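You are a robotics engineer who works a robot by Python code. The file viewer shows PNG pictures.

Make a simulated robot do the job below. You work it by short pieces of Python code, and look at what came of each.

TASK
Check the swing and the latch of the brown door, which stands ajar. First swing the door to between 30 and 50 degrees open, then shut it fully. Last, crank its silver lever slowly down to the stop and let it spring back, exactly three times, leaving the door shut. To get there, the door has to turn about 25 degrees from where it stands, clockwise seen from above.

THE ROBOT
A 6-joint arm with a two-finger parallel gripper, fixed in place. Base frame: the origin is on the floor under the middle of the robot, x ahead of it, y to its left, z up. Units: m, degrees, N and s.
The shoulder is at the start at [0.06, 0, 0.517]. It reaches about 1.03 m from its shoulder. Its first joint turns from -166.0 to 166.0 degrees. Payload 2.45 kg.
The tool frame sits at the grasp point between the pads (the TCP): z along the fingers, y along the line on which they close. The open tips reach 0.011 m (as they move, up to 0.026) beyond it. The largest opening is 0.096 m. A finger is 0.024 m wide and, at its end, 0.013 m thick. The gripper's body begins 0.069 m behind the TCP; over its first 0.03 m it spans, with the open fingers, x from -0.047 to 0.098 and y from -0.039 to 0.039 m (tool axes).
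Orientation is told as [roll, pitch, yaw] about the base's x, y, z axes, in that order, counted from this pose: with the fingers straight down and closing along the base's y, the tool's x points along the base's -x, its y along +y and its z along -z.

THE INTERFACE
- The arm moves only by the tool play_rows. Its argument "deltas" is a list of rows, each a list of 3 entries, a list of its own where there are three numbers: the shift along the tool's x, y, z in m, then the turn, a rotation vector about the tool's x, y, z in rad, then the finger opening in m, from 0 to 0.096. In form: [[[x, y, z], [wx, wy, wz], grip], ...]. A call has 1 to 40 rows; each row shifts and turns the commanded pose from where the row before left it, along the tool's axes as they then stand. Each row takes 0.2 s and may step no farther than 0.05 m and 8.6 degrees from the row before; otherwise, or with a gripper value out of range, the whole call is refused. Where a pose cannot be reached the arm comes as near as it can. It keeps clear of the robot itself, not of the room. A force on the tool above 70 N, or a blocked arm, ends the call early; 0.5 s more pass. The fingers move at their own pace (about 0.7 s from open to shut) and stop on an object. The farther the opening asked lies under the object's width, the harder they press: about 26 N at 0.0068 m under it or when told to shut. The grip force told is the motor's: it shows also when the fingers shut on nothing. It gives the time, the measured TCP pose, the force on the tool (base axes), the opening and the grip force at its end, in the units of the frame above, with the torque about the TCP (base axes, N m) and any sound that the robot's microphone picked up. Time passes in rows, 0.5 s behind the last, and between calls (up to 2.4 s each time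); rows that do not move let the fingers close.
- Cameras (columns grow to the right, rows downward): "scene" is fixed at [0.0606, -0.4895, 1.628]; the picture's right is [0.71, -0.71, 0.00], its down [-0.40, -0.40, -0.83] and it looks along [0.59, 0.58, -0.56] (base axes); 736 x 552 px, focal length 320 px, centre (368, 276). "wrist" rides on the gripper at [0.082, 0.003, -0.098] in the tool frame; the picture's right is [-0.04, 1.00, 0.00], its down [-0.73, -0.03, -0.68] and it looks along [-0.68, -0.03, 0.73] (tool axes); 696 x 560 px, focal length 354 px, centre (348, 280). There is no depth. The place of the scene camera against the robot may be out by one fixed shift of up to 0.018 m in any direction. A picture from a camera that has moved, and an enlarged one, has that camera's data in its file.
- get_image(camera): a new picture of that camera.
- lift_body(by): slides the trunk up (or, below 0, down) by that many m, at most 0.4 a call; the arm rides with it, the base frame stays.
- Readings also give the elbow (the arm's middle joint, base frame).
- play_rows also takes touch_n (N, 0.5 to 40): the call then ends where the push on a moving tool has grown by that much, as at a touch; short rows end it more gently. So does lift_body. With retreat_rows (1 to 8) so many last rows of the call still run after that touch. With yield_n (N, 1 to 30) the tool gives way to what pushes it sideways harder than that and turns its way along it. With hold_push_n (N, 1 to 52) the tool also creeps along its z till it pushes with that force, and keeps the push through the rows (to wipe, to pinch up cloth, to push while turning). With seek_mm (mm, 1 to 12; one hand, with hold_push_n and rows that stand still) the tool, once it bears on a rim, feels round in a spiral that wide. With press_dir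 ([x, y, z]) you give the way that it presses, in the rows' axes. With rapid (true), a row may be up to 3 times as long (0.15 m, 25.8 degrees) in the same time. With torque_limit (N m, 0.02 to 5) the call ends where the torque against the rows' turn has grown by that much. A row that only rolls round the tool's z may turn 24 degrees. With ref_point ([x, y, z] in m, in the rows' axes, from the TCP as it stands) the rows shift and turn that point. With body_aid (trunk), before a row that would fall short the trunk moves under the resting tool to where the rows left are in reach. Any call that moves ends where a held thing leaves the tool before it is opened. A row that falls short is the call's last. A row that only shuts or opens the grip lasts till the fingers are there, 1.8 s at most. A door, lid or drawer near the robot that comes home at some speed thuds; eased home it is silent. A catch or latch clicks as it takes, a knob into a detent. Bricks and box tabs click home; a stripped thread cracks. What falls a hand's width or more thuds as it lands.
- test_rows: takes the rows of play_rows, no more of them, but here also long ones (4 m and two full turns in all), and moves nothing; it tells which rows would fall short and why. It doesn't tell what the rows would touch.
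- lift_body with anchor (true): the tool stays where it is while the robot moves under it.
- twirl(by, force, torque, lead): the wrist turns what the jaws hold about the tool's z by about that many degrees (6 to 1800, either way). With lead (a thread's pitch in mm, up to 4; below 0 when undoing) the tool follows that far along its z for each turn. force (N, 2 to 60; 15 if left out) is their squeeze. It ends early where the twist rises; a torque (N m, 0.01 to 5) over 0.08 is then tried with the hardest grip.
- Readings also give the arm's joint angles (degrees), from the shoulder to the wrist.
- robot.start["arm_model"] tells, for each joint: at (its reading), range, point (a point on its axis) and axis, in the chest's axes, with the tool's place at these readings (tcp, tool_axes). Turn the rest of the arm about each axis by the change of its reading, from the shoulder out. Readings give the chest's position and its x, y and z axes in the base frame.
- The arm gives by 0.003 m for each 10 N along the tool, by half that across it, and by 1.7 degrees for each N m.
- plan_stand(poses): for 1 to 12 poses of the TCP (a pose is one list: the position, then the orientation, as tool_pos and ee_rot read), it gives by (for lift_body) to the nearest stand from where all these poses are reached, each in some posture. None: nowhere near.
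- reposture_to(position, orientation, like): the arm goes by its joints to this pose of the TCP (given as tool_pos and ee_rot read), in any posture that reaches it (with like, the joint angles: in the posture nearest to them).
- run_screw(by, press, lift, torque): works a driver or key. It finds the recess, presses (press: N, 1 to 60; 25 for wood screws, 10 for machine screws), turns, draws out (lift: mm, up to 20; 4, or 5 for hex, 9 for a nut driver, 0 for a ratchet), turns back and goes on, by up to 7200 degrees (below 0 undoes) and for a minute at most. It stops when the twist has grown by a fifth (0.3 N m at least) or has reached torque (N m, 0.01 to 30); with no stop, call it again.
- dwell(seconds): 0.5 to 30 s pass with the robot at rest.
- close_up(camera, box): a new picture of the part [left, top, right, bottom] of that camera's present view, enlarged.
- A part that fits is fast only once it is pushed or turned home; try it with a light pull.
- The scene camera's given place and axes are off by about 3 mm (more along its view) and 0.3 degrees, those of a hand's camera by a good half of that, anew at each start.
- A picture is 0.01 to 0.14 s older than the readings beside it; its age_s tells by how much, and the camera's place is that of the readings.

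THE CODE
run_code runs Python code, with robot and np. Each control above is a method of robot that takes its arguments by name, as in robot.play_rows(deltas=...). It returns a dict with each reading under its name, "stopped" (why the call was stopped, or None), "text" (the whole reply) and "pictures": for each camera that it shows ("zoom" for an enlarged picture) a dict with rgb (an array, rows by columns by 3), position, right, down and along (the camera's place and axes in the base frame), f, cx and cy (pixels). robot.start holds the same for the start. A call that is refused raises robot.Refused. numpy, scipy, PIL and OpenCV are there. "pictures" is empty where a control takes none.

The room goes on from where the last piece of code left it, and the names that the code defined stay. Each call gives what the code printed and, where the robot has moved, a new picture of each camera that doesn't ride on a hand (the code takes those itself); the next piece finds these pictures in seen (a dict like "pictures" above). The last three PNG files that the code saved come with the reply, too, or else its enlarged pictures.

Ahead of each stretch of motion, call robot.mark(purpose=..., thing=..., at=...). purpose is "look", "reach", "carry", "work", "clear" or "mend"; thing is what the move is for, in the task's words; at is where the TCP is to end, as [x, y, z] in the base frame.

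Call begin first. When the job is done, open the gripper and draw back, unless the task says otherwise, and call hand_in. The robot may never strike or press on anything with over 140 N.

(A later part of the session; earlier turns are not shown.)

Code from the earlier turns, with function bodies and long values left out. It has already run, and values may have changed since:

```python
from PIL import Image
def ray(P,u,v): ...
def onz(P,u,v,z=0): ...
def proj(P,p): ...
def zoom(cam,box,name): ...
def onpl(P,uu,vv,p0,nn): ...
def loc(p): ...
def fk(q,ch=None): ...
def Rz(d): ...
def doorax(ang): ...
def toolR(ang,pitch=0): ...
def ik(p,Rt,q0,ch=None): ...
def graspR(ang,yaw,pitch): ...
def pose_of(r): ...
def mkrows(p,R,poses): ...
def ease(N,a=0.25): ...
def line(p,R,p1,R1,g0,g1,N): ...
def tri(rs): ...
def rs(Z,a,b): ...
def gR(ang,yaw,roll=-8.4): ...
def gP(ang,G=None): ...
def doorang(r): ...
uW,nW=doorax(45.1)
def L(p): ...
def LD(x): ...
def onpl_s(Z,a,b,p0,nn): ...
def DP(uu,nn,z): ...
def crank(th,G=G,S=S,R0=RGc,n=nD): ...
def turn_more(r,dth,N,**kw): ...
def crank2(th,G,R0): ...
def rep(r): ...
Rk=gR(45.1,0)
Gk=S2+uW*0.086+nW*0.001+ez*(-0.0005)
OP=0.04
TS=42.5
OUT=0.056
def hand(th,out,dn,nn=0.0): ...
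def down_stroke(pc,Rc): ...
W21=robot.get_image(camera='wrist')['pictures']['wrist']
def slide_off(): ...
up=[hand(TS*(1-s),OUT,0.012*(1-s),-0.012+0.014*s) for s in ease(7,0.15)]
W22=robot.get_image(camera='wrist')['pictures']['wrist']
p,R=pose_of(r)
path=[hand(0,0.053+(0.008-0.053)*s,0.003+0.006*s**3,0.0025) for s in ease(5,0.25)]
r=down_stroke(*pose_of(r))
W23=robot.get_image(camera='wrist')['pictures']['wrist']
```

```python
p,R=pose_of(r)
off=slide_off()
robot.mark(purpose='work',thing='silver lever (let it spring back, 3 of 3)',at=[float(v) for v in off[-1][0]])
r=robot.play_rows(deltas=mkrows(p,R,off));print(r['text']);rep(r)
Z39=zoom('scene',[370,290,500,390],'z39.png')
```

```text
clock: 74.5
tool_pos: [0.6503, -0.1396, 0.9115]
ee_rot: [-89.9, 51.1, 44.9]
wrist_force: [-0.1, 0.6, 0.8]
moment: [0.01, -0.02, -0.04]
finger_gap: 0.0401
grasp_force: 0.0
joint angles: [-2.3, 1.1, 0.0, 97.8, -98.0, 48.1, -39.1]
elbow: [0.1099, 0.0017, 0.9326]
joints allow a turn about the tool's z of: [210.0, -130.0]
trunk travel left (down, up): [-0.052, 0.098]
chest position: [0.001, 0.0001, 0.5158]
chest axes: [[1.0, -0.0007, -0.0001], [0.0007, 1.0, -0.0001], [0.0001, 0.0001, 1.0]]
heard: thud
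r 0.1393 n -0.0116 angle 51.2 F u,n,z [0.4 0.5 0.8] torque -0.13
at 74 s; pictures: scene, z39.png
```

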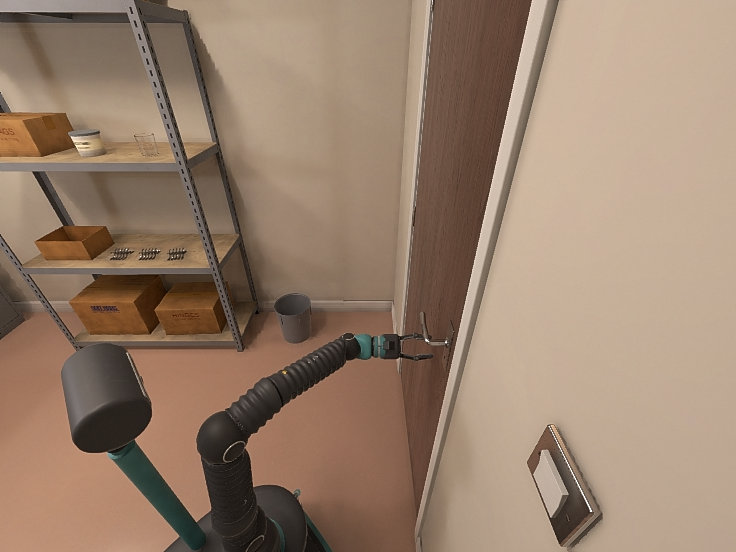

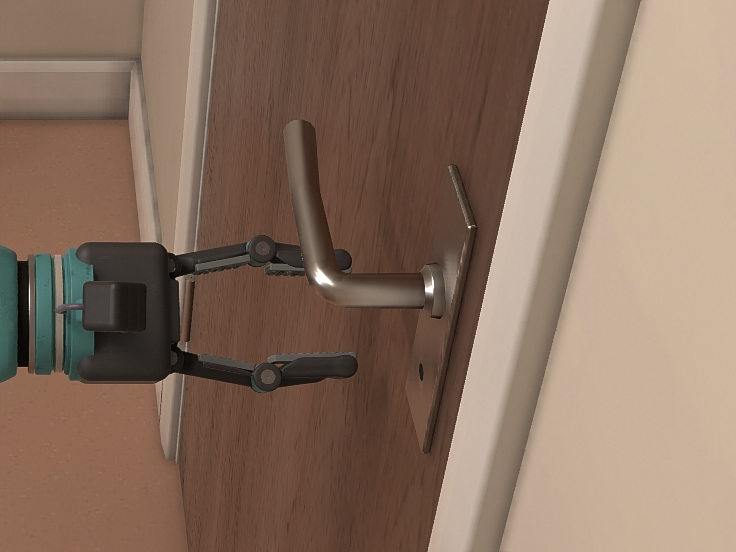

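```python
p,R=pose_of(r)
end=p+nW*0.16
robot.mark(purpose='clear',thing='brown door',at=[float(v) for v in end])
r=robot.play_rows(deltas=mkrows(p,R,line(p,R,end,R,OP,0.096,8)));print(r['text'])
W24=robot.get_image(camera='wrist')['pictures']['wrist'];Image.fromarray(W24['rgb']).save('w24.png')
Z40=zoom('scene',[370,290,500,390],'z40.png')
```

```text
clock: 76.5
tool_pos: [0.5354, -0.0271, 0.9118]
ee_rot: [-90.1, 51.2, 45.1]
wrist_force: [0.4, -0.8, -1.2]
moment: [0.02, 0.03, 0.02]
finger_gap: 0.0964
grasp_force: 0.2
joint angles: [-22.0, -11.3, 0.0, 110.4, -93.9, 67.2, -41.2]
elbow: [0.0201, -0.0162, 0.9342]
joints allow a turn about the tool's z of: [210.0, -130.0]
trunk travel left (down, up): [-0.052, 0.098]
chest position: [0.001, 0.0001, 0.5159]
chest axes: [[1.0, 0.0, 0.0], [0.0, 1.0, -0.0001], [0.0, 0.0001, 1.0]]
at 77 s; pictures: scene, w24.png, z40.png
```

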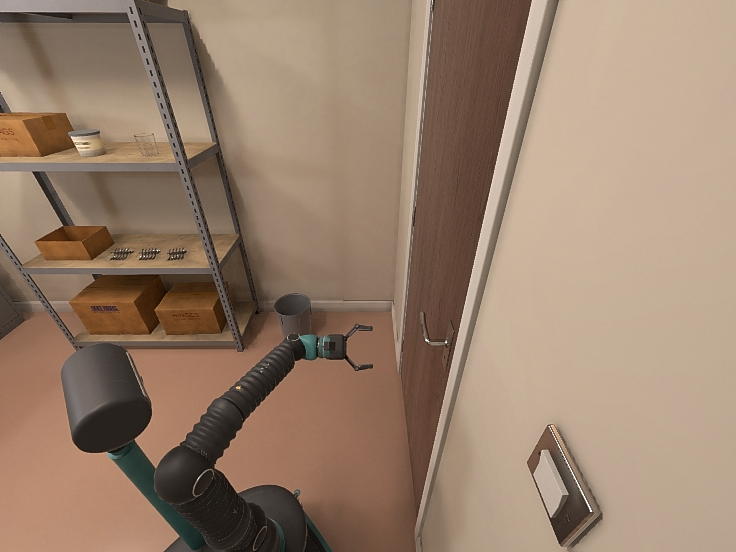

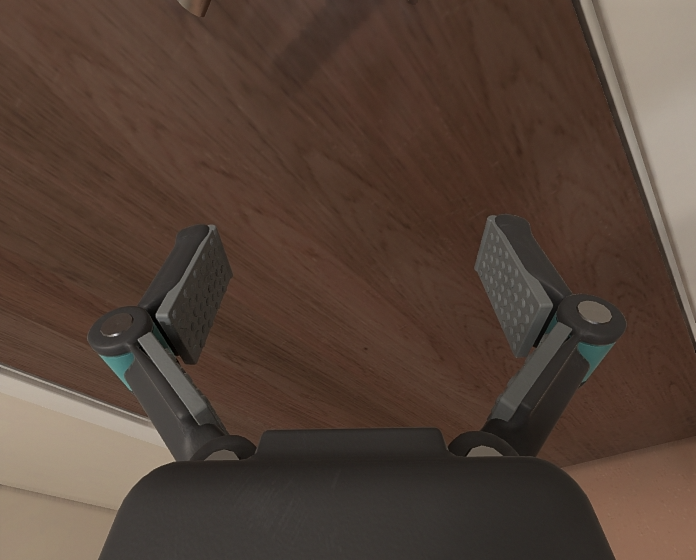

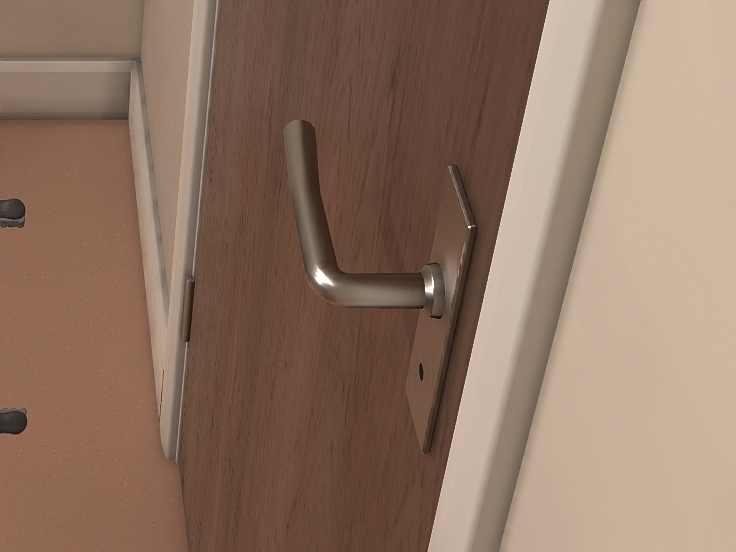

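Request:
hand_in()

```text
Handed in.
```

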